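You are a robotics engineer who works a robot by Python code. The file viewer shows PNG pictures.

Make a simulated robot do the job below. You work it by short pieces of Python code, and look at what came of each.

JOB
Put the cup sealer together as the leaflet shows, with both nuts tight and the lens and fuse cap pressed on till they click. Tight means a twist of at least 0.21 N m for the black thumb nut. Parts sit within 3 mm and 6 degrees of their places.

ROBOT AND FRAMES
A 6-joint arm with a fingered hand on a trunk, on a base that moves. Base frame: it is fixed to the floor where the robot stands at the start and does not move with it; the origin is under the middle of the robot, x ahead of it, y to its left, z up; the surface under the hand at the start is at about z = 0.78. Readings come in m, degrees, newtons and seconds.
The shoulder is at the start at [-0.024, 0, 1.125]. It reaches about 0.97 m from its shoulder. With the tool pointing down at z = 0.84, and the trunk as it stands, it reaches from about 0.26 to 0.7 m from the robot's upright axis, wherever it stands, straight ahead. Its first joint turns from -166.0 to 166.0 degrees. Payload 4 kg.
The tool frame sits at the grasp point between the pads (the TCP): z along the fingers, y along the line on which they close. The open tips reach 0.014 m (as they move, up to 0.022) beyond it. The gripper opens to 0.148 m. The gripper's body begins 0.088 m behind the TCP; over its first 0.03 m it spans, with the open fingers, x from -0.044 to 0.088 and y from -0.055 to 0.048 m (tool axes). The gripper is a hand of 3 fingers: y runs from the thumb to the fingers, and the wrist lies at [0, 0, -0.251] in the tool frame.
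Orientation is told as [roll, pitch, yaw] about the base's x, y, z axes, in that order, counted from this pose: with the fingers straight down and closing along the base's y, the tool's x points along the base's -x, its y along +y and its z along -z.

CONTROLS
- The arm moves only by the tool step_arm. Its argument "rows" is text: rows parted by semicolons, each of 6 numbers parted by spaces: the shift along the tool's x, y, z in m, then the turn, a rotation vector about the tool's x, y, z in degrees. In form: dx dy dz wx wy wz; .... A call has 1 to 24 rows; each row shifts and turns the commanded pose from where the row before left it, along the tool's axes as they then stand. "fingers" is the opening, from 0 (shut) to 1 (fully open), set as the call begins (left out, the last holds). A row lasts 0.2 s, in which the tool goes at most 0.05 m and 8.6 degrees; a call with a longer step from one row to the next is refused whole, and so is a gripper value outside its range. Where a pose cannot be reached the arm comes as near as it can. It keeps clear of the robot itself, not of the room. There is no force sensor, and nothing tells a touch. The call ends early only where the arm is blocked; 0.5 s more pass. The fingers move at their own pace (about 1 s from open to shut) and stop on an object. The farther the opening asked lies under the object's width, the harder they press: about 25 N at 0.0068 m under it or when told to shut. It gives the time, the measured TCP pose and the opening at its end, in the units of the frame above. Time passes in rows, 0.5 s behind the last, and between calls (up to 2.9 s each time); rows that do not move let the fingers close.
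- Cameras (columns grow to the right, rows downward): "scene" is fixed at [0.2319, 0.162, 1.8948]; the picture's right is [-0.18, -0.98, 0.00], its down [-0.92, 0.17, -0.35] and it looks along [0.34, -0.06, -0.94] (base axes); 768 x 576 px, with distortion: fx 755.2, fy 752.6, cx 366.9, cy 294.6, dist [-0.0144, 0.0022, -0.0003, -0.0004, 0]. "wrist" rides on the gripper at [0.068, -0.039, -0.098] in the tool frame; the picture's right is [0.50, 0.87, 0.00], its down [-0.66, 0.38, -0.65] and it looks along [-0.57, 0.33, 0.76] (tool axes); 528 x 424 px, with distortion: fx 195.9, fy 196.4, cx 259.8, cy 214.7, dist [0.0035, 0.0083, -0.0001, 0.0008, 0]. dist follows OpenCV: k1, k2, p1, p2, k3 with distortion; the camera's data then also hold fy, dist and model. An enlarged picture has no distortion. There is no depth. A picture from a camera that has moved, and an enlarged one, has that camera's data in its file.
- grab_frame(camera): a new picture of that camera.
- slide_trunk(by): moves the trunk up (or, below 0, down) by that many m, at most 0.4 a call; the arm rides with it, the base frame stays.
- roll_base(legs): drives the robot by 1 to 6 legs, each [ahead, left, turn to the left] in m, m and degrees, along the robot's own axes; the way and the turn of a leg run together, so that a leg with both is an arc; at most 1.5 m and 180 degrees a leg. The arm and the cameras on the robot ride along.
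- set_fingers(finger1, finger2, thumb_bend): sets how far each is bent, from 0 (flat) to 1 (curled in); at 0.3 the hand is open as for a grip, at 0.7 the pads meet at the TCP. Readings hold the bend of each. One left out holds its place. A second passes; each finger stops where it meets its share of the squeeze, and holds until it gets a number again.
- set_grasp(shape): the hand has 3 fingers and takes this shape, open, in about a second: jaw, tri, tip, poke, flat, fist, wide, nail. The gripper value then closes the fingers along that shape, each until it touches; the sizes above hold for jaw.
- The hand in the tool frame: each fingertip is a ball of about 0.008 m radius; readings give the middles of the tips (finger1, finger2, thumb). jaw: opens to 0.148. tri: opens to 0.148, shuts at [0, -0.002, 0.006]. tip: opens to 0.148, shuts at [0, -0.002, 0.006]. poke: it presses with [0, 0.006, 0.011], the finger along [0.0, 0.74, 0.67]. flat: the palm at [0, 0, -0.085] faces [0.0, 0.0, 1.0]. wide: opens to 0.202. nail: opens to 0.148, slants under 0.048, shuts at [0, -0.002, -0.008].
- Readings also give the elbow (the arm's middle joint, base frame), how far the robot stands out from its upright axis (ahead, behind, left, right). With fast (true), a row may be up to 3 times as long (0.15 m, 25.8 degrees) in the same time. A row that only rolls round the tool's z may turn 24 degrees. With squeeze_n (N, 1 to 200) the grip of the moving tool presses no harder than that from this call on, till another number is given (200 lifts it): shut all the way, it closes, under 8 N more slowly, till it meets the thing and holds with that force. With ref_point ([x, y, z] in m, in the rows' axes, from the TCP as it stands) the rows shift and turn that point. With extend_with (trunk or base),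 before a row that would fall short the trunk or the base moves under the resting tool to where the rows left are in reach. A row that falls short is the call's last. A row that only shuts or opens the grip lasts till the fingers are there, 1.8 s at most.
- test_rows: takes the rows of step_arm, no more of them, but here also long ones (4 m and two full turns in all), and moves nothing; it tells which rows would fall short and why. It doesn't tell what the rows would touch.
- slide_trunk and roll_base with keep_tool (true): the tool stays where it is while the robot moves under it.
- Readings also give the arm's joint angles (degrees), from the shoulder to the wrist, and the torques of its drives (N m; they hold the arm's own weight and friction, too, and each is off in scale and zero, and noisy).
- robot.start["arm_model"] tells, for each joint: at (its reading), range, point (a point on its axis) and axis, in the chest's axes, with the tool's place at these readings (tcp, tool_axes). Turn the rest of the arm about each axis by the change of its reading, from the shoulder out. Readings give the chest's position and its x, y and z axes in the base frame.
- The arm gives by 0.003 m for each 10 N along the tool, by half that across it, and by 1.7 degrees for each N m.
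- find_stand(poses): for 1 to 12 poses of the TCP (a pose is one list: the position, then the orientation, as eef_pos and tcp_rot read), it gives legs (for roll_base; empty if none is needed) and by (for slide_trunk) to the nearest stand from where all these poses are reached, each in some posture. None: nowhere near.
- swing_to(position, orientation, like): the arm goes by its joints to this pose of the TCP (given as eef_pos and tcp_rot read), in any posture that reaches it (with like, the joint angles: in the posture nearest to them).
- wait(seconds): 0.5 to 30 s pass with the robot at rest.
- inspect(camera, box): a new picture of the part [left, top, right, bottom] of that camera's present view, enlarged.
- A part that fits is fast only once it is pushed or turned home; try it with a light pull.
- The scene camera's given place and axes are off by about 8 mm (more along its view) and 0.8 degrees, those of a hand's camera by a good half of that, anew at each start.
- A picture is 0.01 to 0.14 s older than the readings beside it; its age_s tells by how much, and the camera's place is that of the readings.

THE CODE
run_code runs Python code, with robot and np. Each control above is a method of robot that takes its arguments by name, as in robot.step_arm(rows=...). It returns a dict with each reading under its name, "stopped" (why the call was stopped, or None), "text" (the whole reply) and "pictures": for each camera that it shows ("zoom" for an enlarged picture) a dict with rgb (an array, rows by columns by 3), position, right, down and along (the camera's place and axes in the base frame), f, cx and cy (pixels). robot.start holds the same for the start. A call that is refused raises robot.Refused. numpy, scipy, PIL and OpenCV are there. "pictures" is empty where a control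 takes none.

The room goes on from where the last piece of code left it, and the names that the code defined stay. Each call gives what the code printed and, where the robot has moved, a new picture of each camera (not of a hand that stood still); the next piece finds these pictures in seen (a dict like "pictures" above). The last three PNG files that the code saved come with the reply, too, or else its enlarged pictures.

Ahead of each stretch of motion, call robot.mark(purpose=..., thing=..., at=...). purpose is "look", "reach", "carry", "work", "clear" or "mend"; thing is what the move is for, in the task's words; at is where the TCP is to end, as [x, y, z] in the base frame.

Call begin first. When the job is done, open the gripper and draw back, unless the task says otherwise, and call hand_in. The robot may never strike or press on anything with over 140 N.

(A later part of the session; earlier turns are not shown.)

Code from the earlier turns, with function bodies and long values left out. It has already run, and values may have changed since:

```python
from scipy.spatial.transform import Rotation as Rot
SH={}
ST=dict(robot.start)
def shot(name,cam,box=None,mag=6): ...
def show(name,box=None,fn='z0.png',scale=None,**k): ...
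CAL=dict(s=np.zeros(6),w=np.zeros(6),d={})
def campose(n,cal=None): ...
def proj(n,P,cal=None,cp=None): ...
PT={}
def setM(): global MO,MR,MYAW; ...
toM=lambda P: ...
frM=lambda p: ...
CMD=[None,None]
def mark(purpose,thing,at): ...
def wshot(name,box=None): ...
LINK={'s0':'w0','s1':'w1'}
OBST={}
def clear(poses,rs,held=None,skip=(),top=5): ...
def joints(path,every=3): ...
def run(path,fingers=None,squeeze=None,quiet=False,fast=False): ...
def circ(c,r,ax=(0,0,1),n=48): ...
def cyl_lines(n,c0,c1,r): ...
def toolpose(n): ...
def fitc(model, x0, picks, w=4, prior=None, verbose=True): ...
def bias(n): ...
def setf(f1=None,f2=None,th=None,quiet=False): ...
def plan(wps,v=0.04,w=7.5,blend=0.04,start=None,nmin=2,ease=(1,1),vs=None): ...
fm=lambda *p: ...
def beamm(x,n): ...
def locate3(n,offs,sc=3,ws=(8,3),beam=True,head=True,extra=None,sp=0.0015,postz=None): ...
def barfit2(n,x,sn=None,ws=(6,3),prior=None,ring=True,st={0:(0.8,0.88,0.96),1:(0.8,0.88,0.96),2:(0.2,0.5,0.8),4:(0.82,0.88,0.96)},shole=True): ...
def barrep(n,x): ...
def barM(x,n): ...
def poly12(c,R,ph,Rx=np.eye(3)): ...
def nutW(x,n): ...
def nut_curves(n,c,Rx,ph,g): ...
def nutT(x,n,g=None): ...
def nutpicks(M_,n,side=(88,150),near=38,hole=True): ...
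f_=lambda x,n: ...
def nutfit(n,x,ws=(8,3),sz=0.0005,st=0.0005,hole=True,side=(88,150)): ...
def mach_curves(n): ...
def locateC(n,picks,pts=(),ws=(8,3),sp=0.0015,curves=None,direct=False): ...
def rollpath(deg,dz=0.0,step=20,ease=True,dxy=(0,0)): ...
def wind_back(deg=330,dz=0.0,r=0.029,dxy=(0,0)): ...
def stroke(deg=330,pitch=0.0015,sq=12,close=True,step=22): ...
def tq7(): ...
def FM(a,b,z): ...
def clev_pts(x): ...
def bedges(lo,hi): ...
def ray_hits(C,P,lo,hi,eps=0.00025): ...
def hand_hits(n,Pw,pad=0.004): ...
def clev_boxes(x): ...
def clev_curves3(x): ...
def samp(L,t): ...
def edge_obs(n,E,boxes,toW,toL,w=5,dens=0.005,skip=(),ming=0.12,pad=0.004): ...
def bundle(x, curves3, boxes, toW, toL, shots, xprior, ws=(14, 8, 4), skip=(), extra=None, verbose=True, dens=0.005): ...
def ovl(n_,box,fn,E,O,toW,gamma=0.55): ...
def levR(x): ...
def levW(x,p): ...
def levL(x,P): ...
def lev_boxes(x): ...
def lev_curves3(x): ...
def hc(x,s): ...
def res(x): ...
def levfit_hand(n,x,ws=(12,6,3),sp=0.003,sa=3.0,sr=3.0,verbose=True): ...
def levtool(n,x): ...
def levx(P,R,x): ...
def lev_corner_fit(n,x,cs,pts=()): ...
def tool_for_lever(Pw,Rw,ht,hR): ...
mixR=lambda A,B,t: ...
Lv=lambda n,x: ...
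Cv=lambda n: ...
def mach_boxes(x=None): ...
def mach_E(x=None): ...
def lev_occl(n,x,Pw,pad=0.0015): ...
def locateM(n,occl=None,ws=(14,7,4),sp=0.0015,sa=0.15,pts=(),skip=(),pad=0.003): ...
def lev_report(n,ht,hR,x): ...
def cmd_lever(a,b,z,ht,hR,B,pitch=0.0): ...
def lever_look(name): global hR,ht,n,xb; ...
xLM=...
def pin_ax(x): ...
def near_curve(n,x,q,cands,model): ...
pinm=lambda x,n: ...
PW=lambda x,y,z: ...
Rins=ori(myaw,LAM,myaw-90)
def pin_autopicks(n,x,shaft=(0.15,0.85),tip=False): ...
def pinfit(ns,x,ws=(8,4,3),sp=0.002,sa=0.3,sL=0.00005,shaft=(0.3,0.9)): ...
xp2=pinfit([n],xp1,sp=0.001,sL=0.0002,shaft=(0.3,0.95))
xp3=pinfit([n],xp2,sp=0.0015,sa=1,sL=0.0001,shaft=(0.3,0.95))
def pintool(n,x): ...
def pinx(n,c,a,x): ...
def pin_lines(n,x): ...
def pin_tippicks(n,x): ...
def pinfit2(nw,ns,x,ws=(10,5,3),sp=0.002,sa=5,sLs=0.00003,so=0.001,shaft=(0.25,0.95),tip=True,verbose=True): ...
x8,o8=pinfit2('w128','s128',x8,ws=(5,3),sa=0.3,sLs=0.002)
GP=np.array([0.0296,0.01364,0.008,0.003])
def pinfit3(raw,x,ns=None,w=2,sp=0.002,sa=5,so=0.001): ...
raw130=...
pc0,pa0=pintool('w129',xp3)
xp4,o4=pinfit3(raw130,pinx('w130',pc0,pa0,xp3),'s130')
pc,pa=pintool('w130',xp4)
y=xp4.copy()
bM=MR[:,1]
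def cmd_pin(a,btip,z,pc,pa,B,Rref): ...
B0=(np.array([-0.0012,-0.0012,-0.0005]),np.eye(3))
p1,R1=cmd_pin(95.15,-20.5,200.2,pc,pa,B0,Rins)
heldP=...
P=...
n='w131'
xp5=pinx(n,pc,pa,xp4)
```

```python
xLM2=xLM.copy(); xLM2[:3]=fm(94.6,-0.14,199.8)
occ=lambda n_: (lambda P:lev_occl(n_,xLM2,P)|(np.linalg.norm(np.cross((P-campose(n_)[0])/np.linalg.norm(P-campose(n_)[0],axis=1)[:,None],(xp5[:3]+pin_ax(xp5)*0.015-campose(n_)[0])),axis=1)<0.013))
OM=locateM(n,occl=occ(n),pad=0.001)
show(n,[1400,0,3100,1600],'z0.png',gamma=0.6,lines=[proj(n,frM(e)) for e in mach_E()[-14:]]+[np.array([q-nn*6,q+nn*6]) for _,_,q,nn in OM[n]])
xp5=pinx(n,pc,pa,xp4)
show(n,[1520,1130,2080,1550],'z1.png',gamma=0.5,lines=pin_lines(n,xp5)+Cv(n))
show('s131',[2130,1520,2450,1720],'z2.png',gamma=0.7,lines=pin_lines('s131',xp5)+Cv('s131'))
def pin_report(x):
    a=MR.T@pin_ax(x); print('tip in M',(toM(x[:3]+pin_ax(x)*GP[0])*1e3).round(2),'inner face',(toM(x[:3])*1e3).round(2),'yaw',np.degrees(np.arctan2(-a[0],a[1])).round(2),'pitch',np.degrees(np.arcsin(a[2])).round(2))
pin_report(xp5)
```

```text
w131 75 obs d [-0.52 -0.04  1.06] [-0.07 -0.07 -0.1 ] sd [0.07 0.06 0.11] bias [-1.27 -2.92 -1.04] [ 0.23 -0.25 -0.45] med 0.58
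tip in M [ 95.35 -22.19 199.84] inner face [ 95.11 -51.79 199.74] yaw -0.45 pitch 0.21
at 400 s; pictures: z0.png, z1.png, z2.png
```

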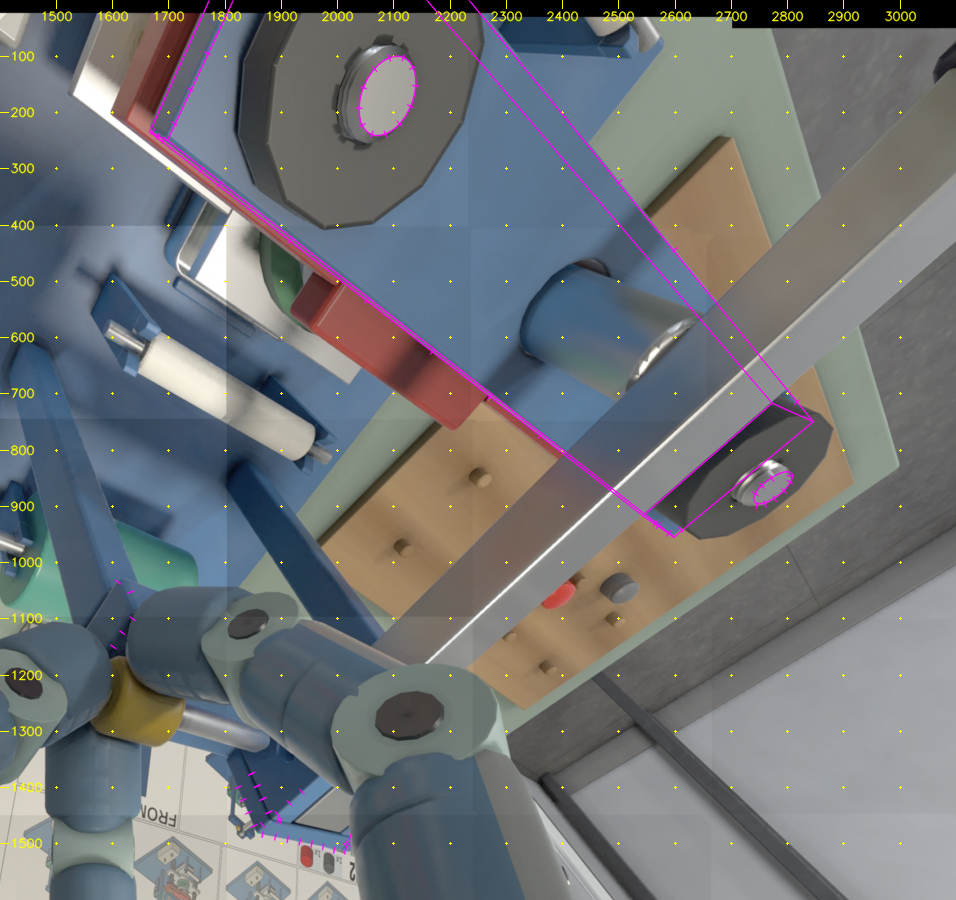

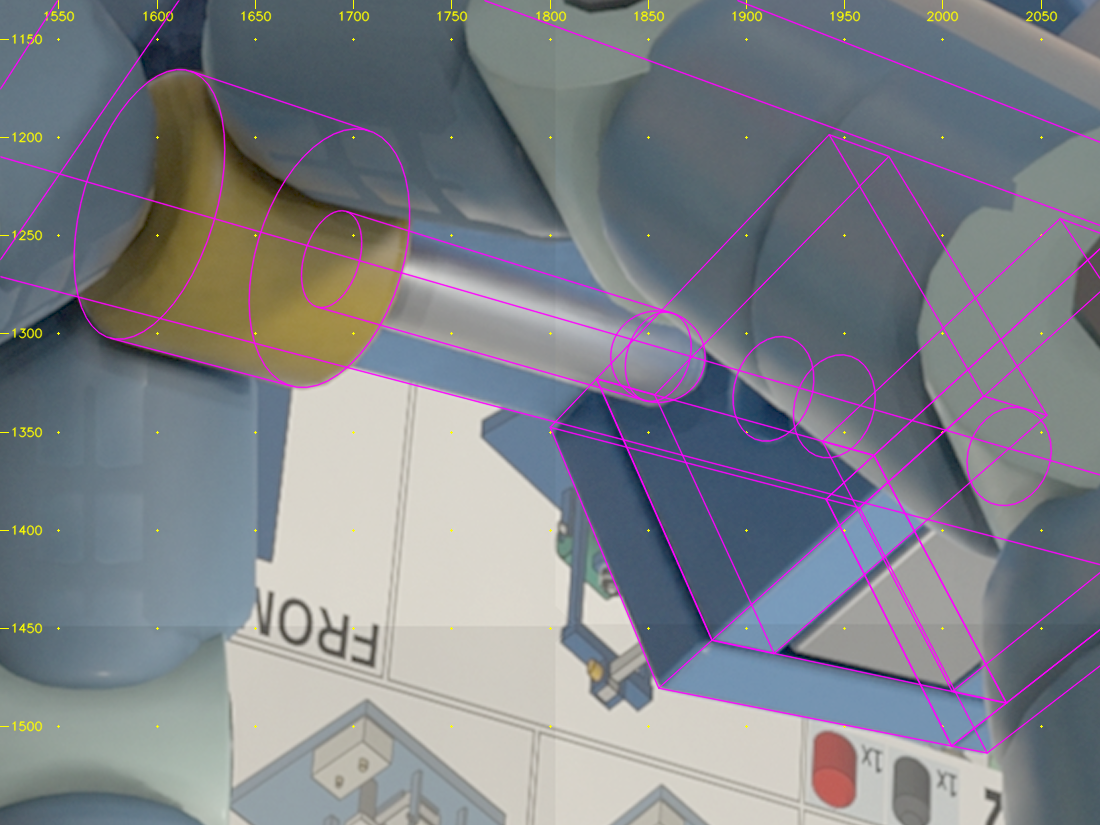

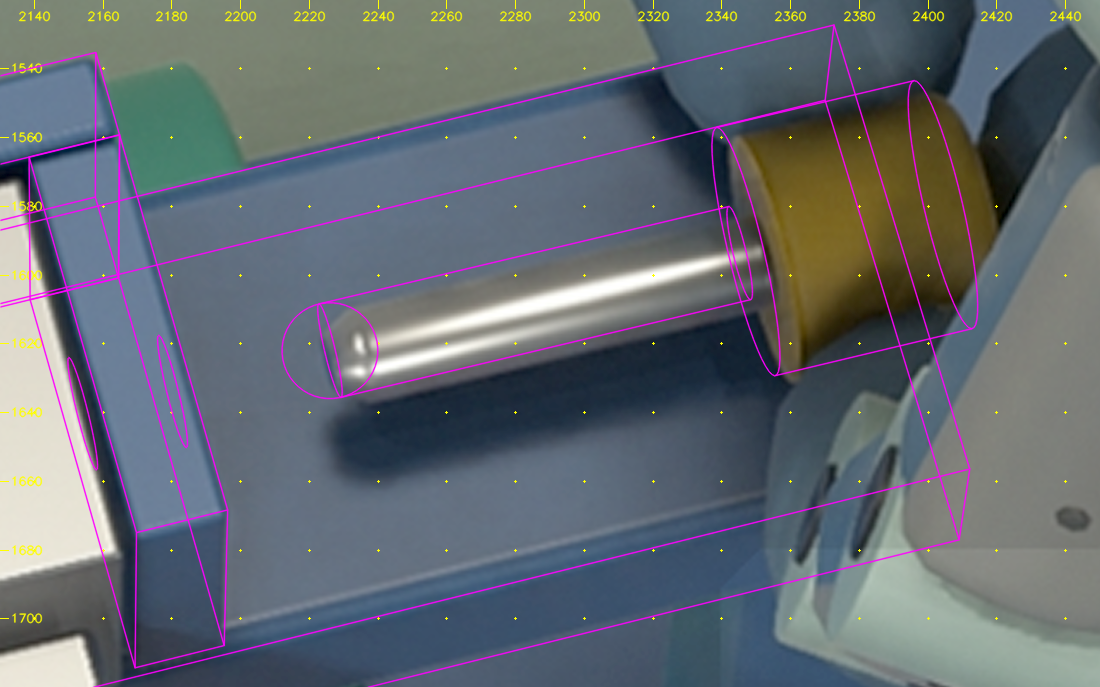

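```python
raw131={'w131':raw130['w130'],
 's131':[((6,7),[(2260,1603.5),(2290,1596),(2320,1588.5),(2260,1632.5),(2290,1625),(2320,1617)]),((1,),[(2343,1575),(2345,1588),(2356,1625)]),((2,3),[(2365,1555),(2385,1550)]),((0,),[(2419,1580),(2412,1558)])]}
x6=xp5.copy(); x6[:3]+=MR@np.array([-0.001,-0.001,0.001])
x6,o6=pinfit3(raw131,x6,'s131',so=0.0002,sa=1)
pin_report(x6); c6,a6=pintool(n,x6); print(c6*1e3,a6)
show(n,[1520,1130,2080,1550],'z1.png',gamma=0.5,lines=pin_lines(n,x6))
y=x6.copy(); y[:3]+=o6
show('s131',[2130,1520,2450,1720],'z2.png',gamma=0.7,lines=pin_lines('s131',y))
show(n,[1810,1250,1990,1400],'z0.png',gamma=0.45,lines=Cv(n)[-3:])
```

```text
fit [ 580.73   54.35 1000.84    2.22    0.02   -0.29   -0.19   -0.04] sd [0.22 0.28 0.28 0.15 0.14 0.17 0.29 0.2 ] 
  res [-1.9 -1.5 -0.8  2.   2.7  0.8 -1.4 -0.   0.7 -0.4  0.2  0.4  0.5 -1.   0.4  1.   1.8 -0.3 -0.5  0.1 -0.6 -0.6 -0.5  1.4 -0.6  1.5  0.7  1.   2.9  1.5  0.1
  0.1  0.   0.  -0.2 -1.5 -0.9 -0.2]
tip in M [ 94.57 -23.09 200.79] inner face [ 94.33 -52.68 200.76] yaw -0.45 pitch 0.05
[-0.03   16.6573  8.3801] [0.0182 0.9792 0.2023]
at 400 s; pictures: z1.png, z2.png, z0.png
```

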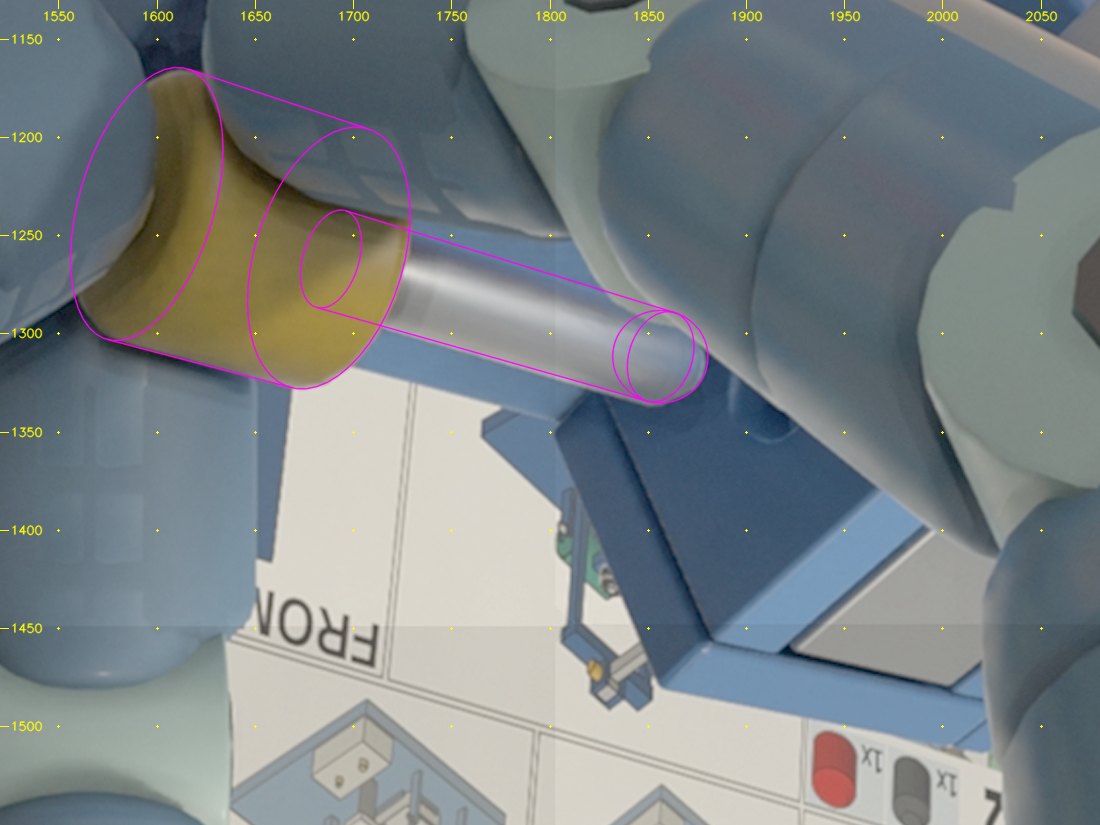

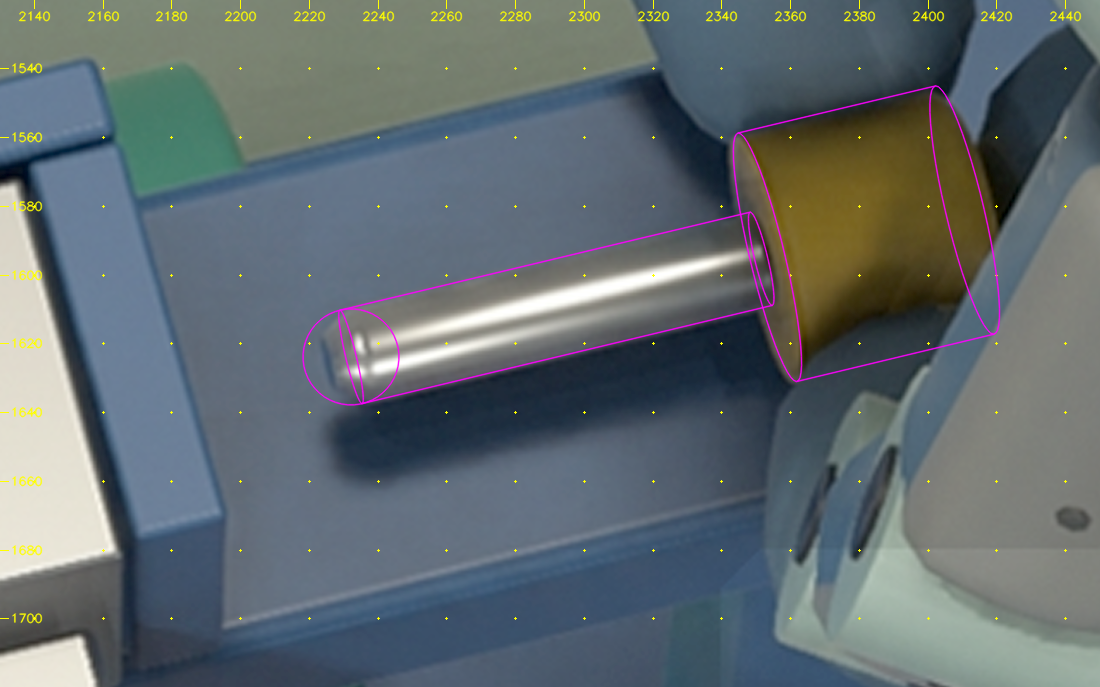

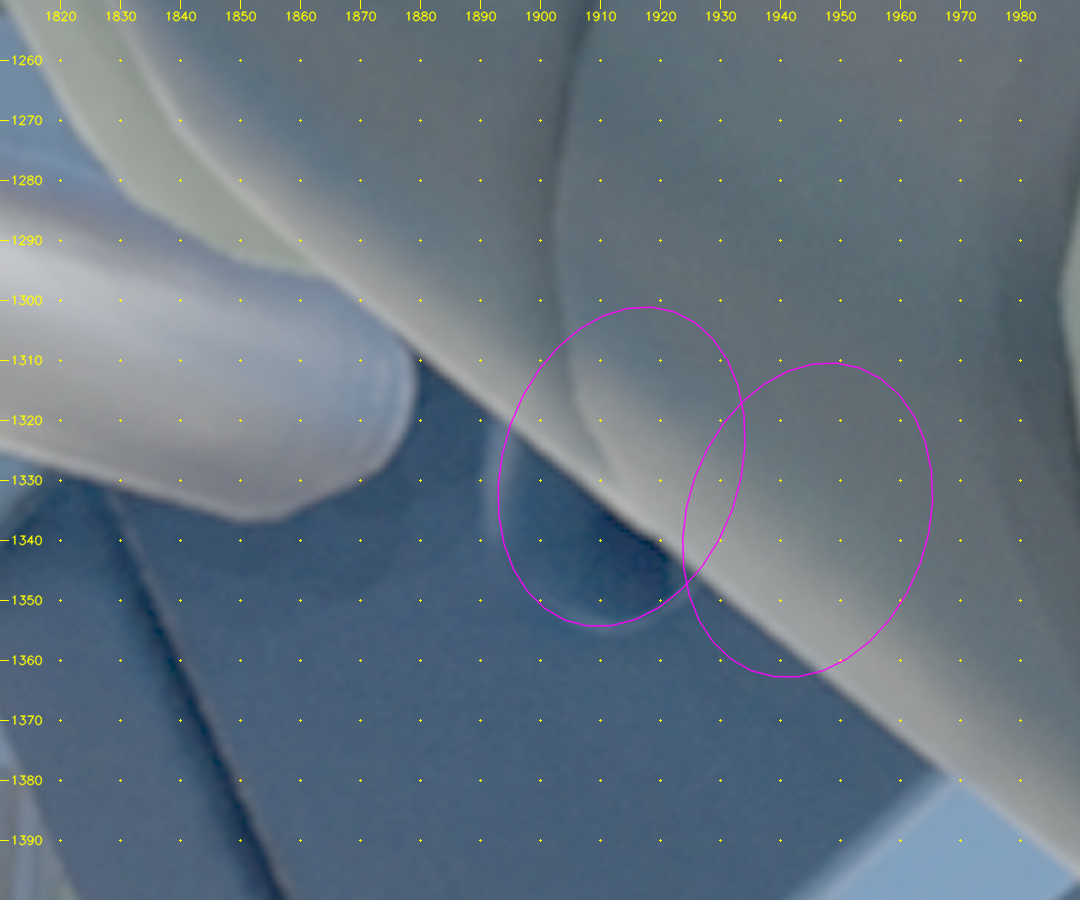

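```python
pc,pa=c6,a6; tq0=ST['joint torques']
B=bias(n); tp,tR=toolpose(n)
p1,R1=cmd_pin(95.05,-17.0,199.9,pc,pa,B,tR)
print((MR.T@(p1-CMD[0]))*1e3)
mark('work','pin',p1+bM*0.031)
run(plan([(p1,R1,0.002),(p1+bM*0.008,R1)],vs=[0.003,0.002]))
print(np.array(ST['joint torques'])-tq0)
def pin_look(name):
    global n,xp5
    n=name; wshot(n); sn='s'+n[1:]; shot(sn,'scene',[300,220,480,340]); LINK[sn]=n
    xp5=pinx(n,pc,pa,x6); locateM(n,occl=occ(n),pad=0.001); xp5=pinx(n,pc,pa,x6); pin_report(xp5)
    show(n,[1520,1130,2080,1550],'z1.png',gamma=0.5,lines=pin_lines(n,xp5))
    show(sn,[1990,1480,2450,1760],'z2.png',gamma=0.7,lines=pin_lines(sn,xp5))
pin_look('w132')
```

```text
[ 0.8605  6.0849 -0.8486]
t=401.5 p=[0.5808 0.051  1.0039] rot=[11.8, -0.2, 3.7] gap=0.0044 bend=[0.65, 0.66, 0.72] stop=None
   err mm=[-1.9 -2.4 -1.9] deg=[ 0.34 -0.17 -0.41]
   q=[0.0, 23.7, 0.0, 95.3, 14.4, 54.8, -102.2] tq=[0.16, -19.05, -0.24, -6.09, 0.1, -0.13, -0.2]
   tips=[[0.0133, 0.0081, 0.0071], [-0.0137, 0.0072, 0.0071], [0.0007, -0.005, 0.0036]] chest=[0.0278, -0.0009, 1.1302]
[-0.55  0.21  0.22  0.25 -0.03 -0.02  0.05]
w132 mount as told [ 0.0688 -0.0373 -0.098 ] [0.07 0.04 0.02]
w132 69 obs d [0.5  0.42 0.97] [ 0.01 -0.1   0.02] sd [0.08 0.08 0.09] bias [-1.35 -1.98 -0.97] [ 0.35 -0.27 -0.39] med 0.57
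tip in M [ 94.99  -8.04 200.06] inner face [ 95.03 -37.64 200.  ] yaw 0.07 pitch 0.12
at 402 s; pictures: scene, wrist, z1.png, z2.png
```

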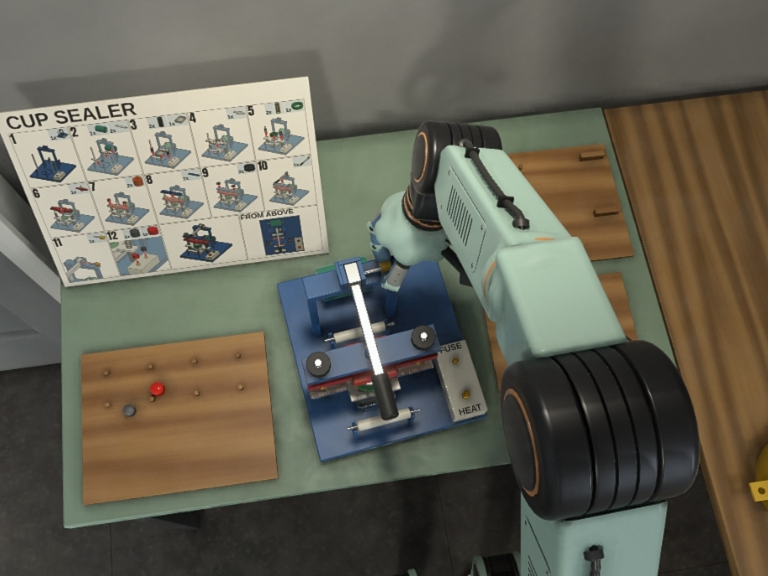

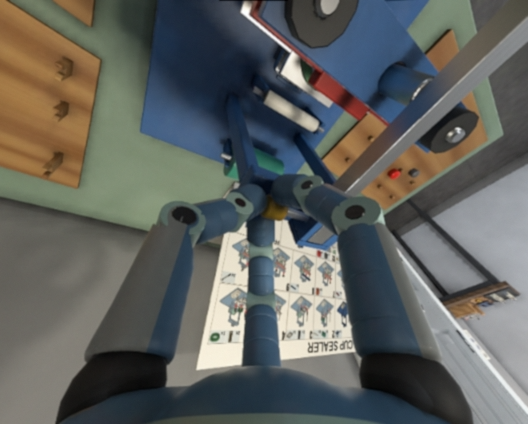

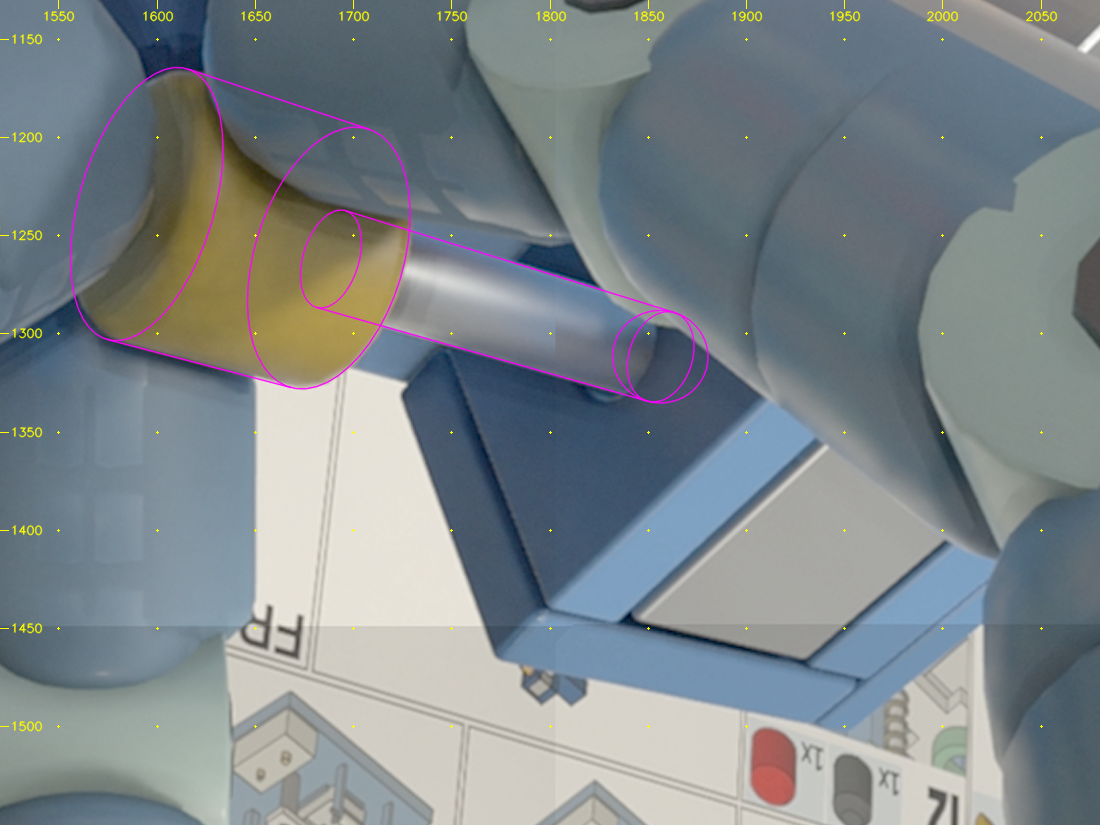

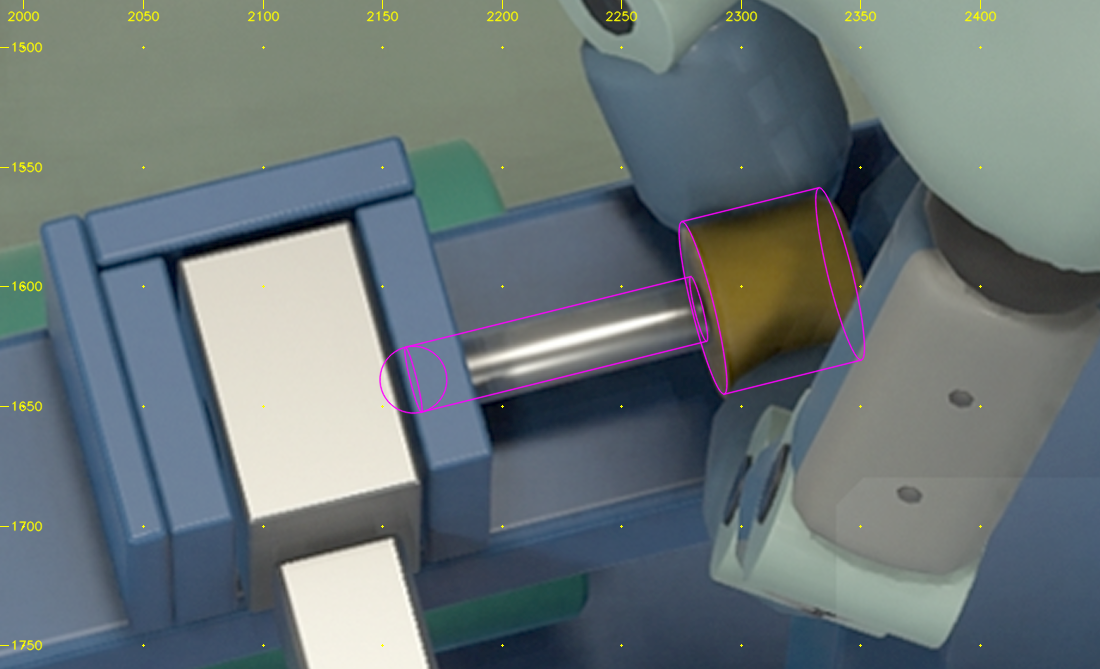

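```python
tq1=np.array(ST['joint torques'])
run(plan([(CMD[0]+bM*0.009,CMD[1])],v=0.0022,ease=(1,0)),quiet=True)
dq=np.array(ST['joint torques'])-tq1; print(dq,ST['fingertips'])
if abs(dq[0])<1.3 and abs(dq[4])<0.5:
    run(plan([(CMD[0]+bM*0.0115,CMD[1])],v=0.0022,ease=(0,1)))
    print(np.array(ST['joint torques'])-tq1)
pin_look('w133')
```

```text
[ 0.35 -0.16 -0.26  0.12 -0.03  0.07 -0.01] [[0.0133, 0.0081, 0.0071], [-0.0137, 0.0072, 0.0071], [0.0007, -0.005, 0.0036]]
t=404.5 p=[0.5805 0.0717 1.0034] rot=[11.8, -0.2, 3.8] gap=0.0044 bend=[0.65, 0.66, 0.72] stop=None
   err mm=[-0.5 -2.1 -2.4] deg=[ 0.34 -0.17 -0.31]
   q=[-2.4, 23.6, 0.0, 95.4, 14.1, 54.3, -99.8] tq=[0.02, -19.07, -0.6, -6.22, 0.12, -0.15, -0.21]
   tips=[[0.0133, 0.0081, 0.0071], [-0.0137, 0.0072, 0.0071], [0.0007, -0.005, 0.0036]] chest=[0.0278, -0.001, 1.1302]
[-0.14 -0.02 -0.36 -0.13  0.02 -0.02 -0.01]
w133 mount as told [ 0.0698 -0.0384 -0.099 ] [ 0.06 -0.    0.06]
w133 72 obs d [0.01 0.47 1.69] [-0.06 -0.05  0.06] sd [0.09 0.08 0.08] bias [-0.46 -1.66 -0.76] [ 0.28 -0.23 -0.25] med 0.72
tip in M [ 95.79  12.71 200.22] inner face [ 95.89 -16.89 200.19] yaw 0.2 pitch 0.05
at 404 s; pictures: scene, wrist, z1.png, z2.png
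```

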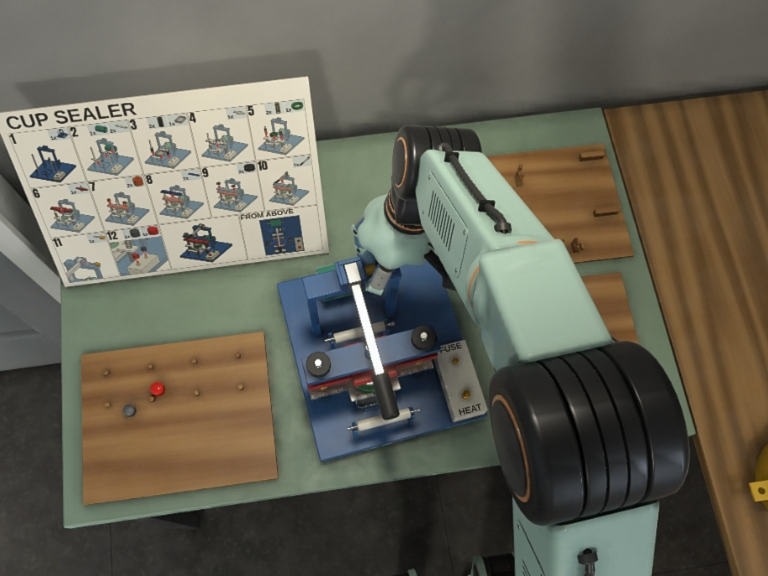

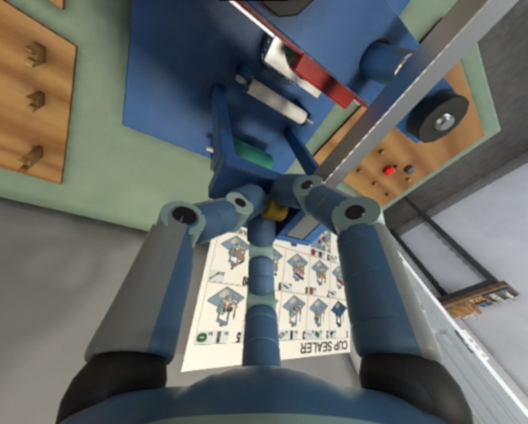

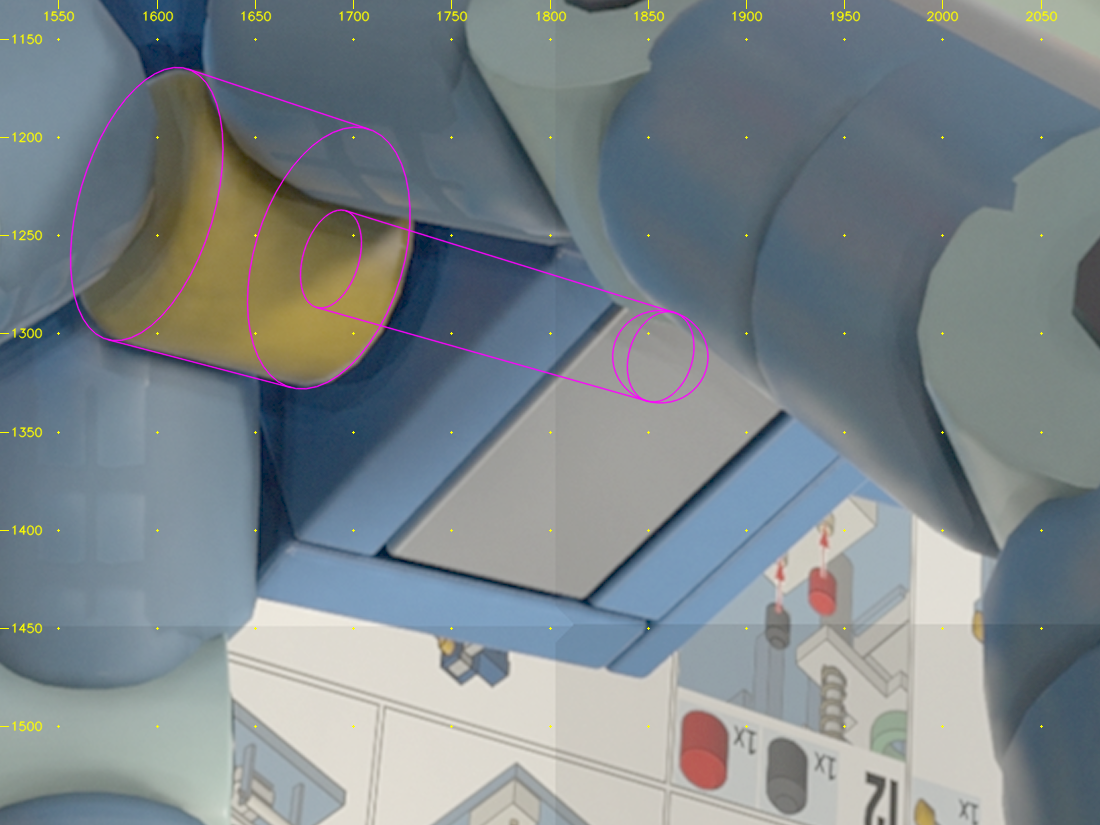

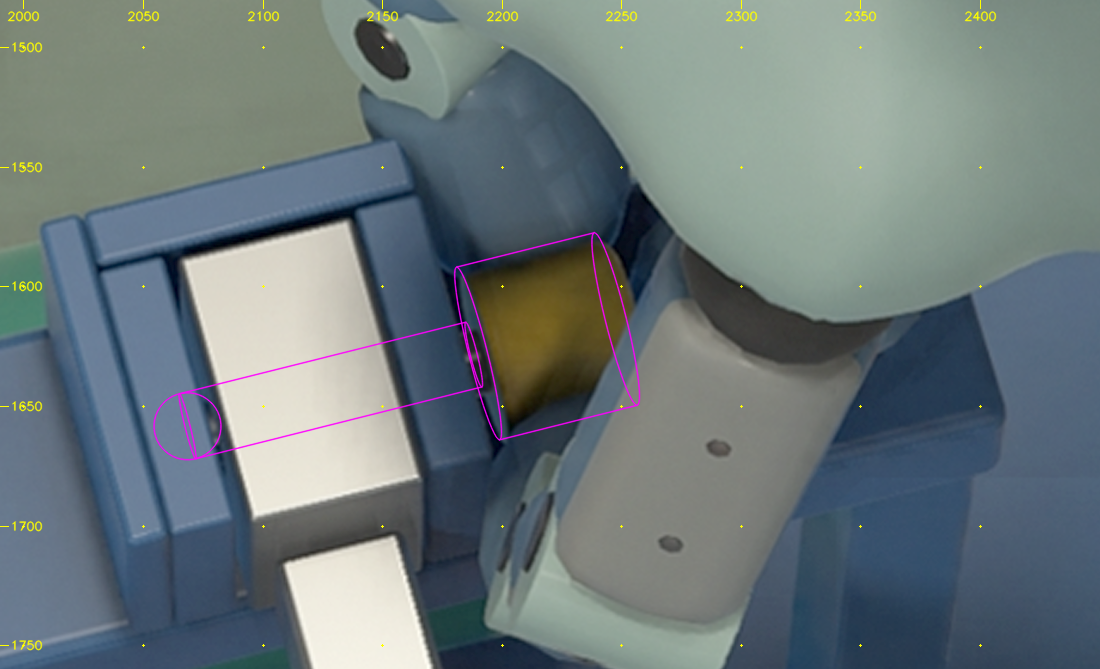

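```python
run(plan([(CMD[0]+bM*0.0032-MR[:,0]*0.0003,CMD[1])],v=0.0012))
print(np.array(ST['joint torques'])-tq1)
pin_look('w134')
show('s134',[2120,1540,2300,1700],'z0.png',gamma=0.55)
```

```text
t=405.6 p=[0.5795 0.0748 1.0043] rot=[11.8, -0.2, 3.7] gap=0.0043 bend=[0.65, 0.66, 0.72] stop=None
   err mm=[-0.9 -2.2 -1.5] deg=[ 0.34 -0.17 -0.41]
   q=[-2.7, 23.5, 0.0, 95.7, 14.2, 54.0, -99.4] tq=[-0.52, -19.01, -0.22, -5.98, 0.3, 0.06, -0.22]
   tips=[[0.0133, 0.0081, 0.0071], [-0.0132, 0.0067, 0.0056], [0.0007, -0.005, 0.0036]] chest=[0.0278, -0.0011, 1.1302]
[-0.68  0.04  0.02  0.11  0.2   0.19 -0.02]
w134 mount as told [ 0.0695 -0.0385 -0.0971] [0.08 0.01 0.03]
w134 65 obs d [-0.1   0.21  0.28] [-0.07 -0.06  0.07] sd [0.08 0.08 0.08] bias [-1.02 -1.98 -1.26] [ 0.27 -0.23 -0.34] med 0.49
tip in M [ 94.98  15.62 199.71] inner face [ 95.04 -13.98 199.68] yaw 0.12 pitch 0.05
at 406 s; pictures: scene, wrist, z1.png, z2.png, z0.png
```

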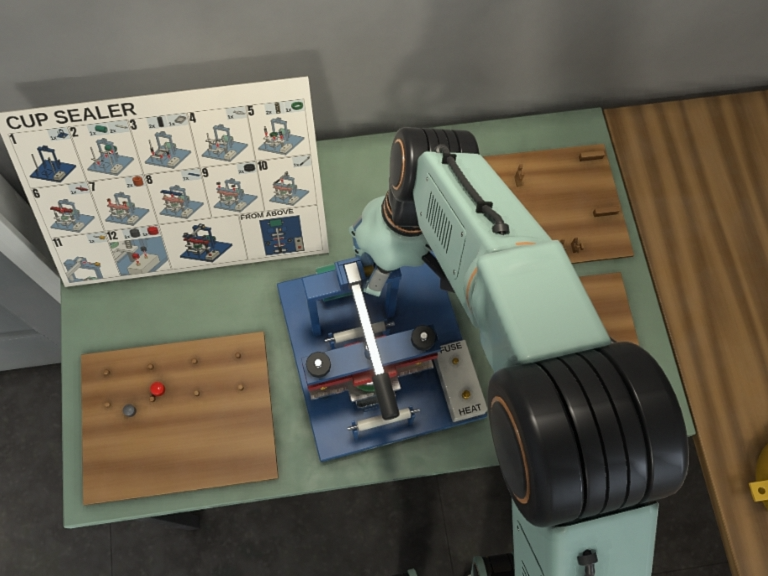

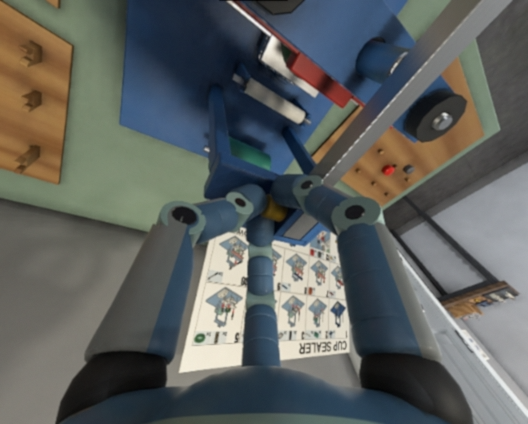

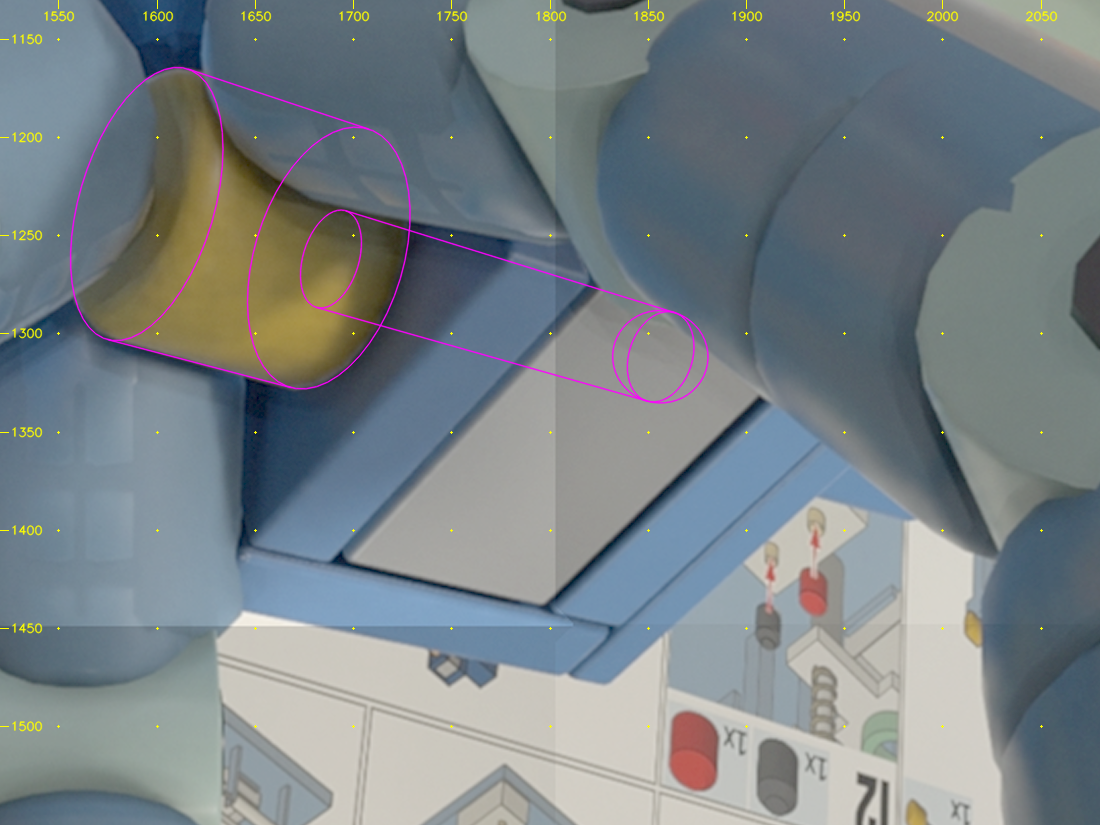

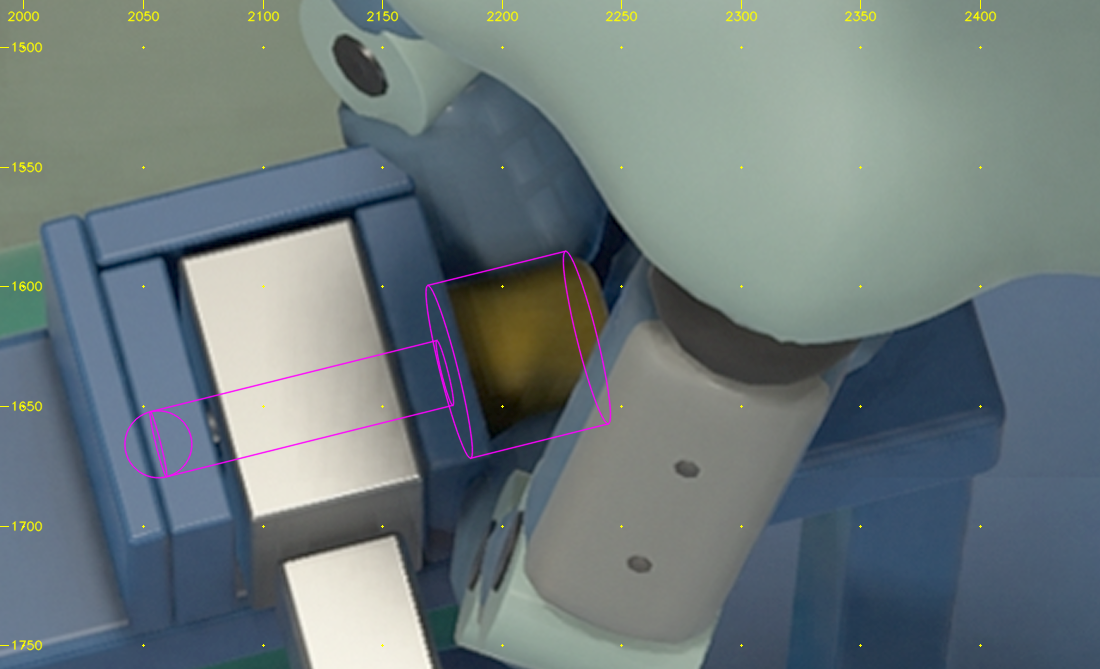

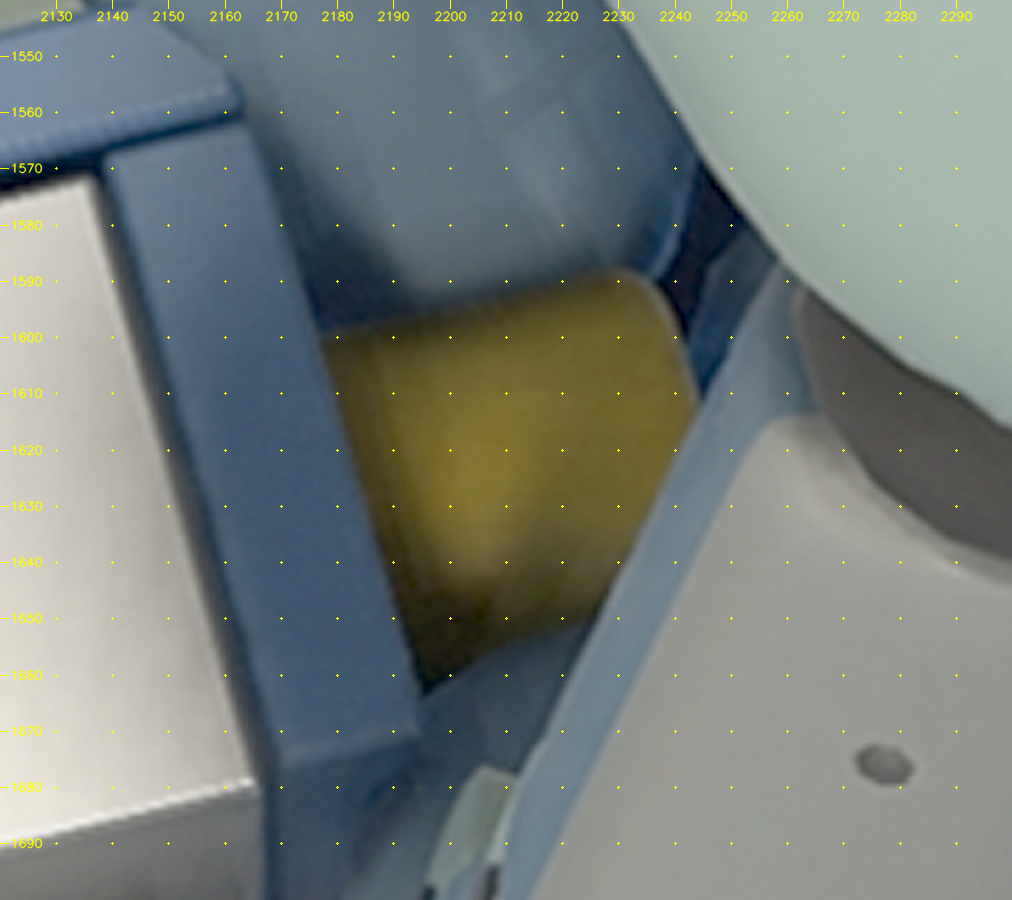

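```python
mark('clear','pin',CMD[0]-bM*0.02+[0,0,0.03])
setf(0.636,0.636)
shot('s135','scene',[300,220,480,340]); wshot('w135',[200,130,400,290])
show('s135',[1990,1480,2450,1760],'z2.png',gamma=0.6)
show('w135',[1450,1050,2080,1550],'z1.png',gamma=0.5)
```

```text
t=406.9 p=[0.5796 0.0743 1.0044] rot=[11.7, -0.2, 3.6] gap=0.008 bend=[0.63, 0.64, 0.72] stop=None
   err mm=[-0.8 -2.7 -1.4] deg=[ 0.24 -0.18 -0.51]
   q=[-2.6, 23.5, 0.0, 95.7, 14.2, 54.0, -99.4] tq=[-1.3, -18.5, -0.44, -6.1, 0.56, 0.19, -0.25]
   tips=[[0.0178, 0.01, 0.0069], [-0.0163, 0.0086, 0.0061], [0.0007, -0.005, 0.0036]] chest=[0.0278, -0.0013, 1.1302]
w135 mount as told [ 0.069  -0.0386 -0.0972] [-0.04  0.   -0.  ]
at 407 s; pictures: scene, wrist, z2.png, z1.png
```

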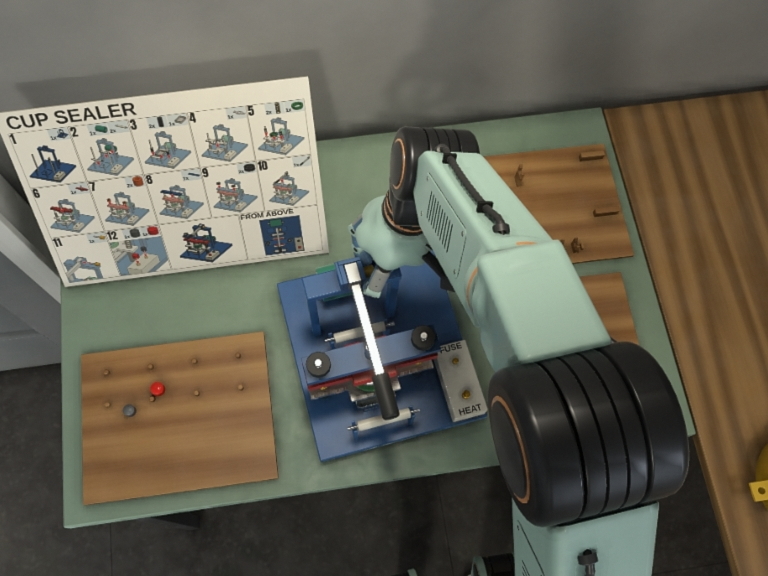

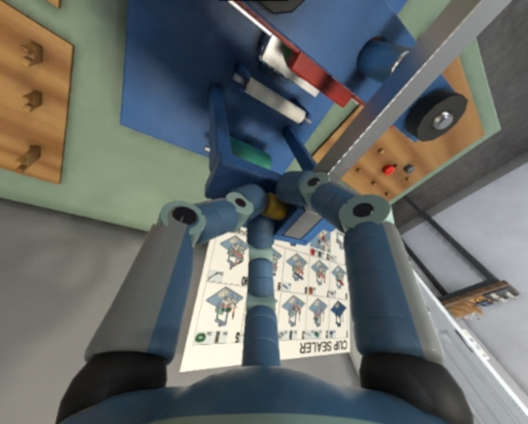

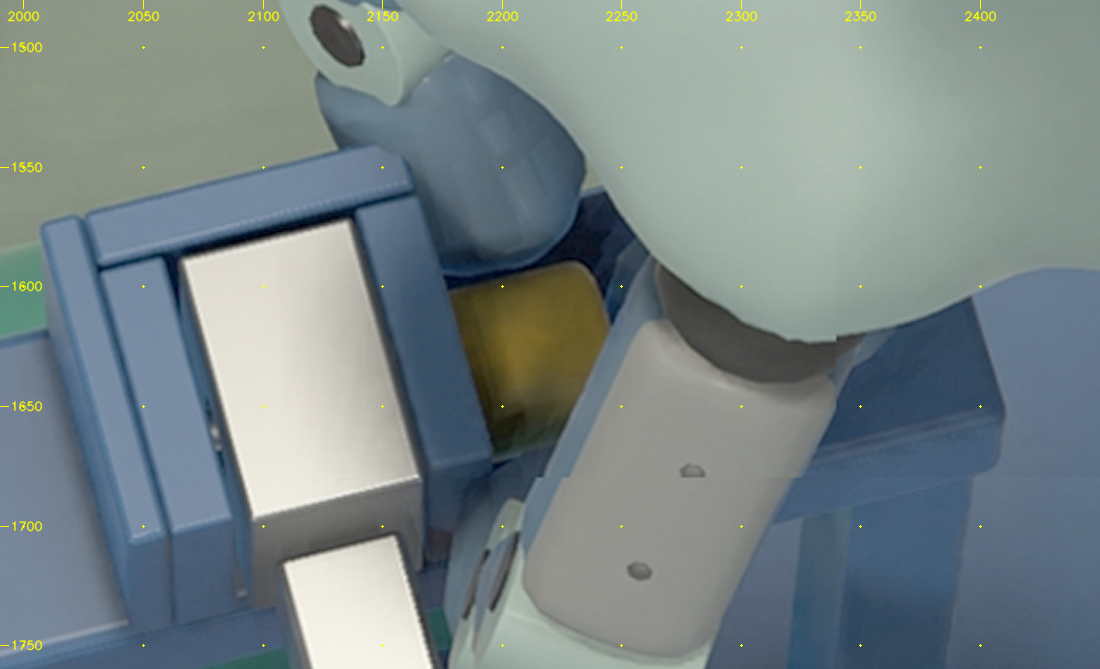

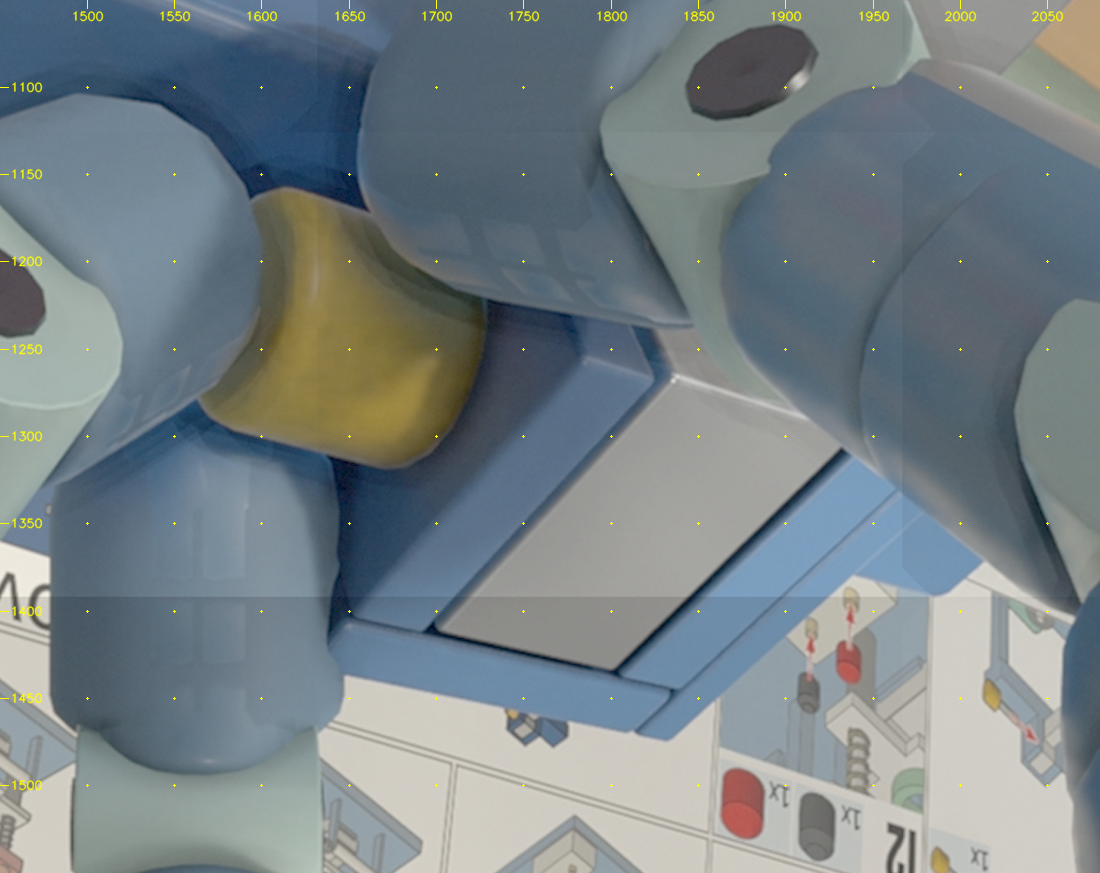

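```python
def views(P,dmax,minn=0):
    o=[]
    for n_,s in SH.items():
        if s['cam']!='wrist': continue
        C,R=campose(n_)
        if (P-C)@R[:,2]<=0.02: continue
        u,v=proj(n_,P); D=np.linalg.norm(P-C)
        if 120<u<3050 and 120<v<2430 and s['img'][int(v),int(u)].sum()>0 and D<dmax and not hand_hits(n_,P[None],pad=0.006)[0]: o.append((round(D,3),n_,round(np.degrees(np.arcsin((C-P)[2]/D))),n_ in CAL['d']))
    return sorted(o)
for k,dm in (('lens',0.2),('fcap',0.2),('heat',0.25),('fuse',0.25)): print(k,views(PT[k],dm)[:14])
```

```text
lens [(np.float64(0.146), 'w21', 67, False), (np.float64(0.15), 'w45', 59, False), (np.float64(0.152), 'w75', 45, False), (np.float64(0.155), 'w15', 78, True), (np.float64(0.182), 'w44', 65, False), (np.float64(0.189), 'w55', 42, False)]
fcap [(np.float64(0.17), 'w105', 37, False), (np.float64(0.18), 'w40', 36, False), (np.float64(0.187), 'w104', 44, False), (np.float64(0.198), 'w44', 56, False)]
heat [(np.float64(0.169), 'w59', 71, False), (np.float64(0.18), 'w34', 45, False), (np.float64(0.191), 'w41', 49, False), (np.float64(0.208), 'w13', 42, True), (np.float64(0.217), 'w43', 54, False), (np.float64(0.24), 'w113', 74, True), (np.float64(0.246), 'w77', 76, True), (np.float64(0.249), 'w112', 70, False)]
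fuse [(np.float64(0.18), 'w59', 62, False), (np.float64(0.202), 'w35', 42, False), (np.float64(0.202), 'w41', 45, False), (np.float64(0.224), 'w78', 66, False), (np.float64(0.227), 'w43', 51, False), (np.float64(0.236), 'w112', 81, False), (np.float64(0.238), 'w109', 81, False), (np.float64(0.243), 'w111', 74, True), (np.float64(0.244), 'w110', 74, False), (np.float64(0.246), 'w108', 81, False), (np.float64(0.248), 'w113', 68, True)]
at 407 s; pictures: none, as the robot has not moved
```

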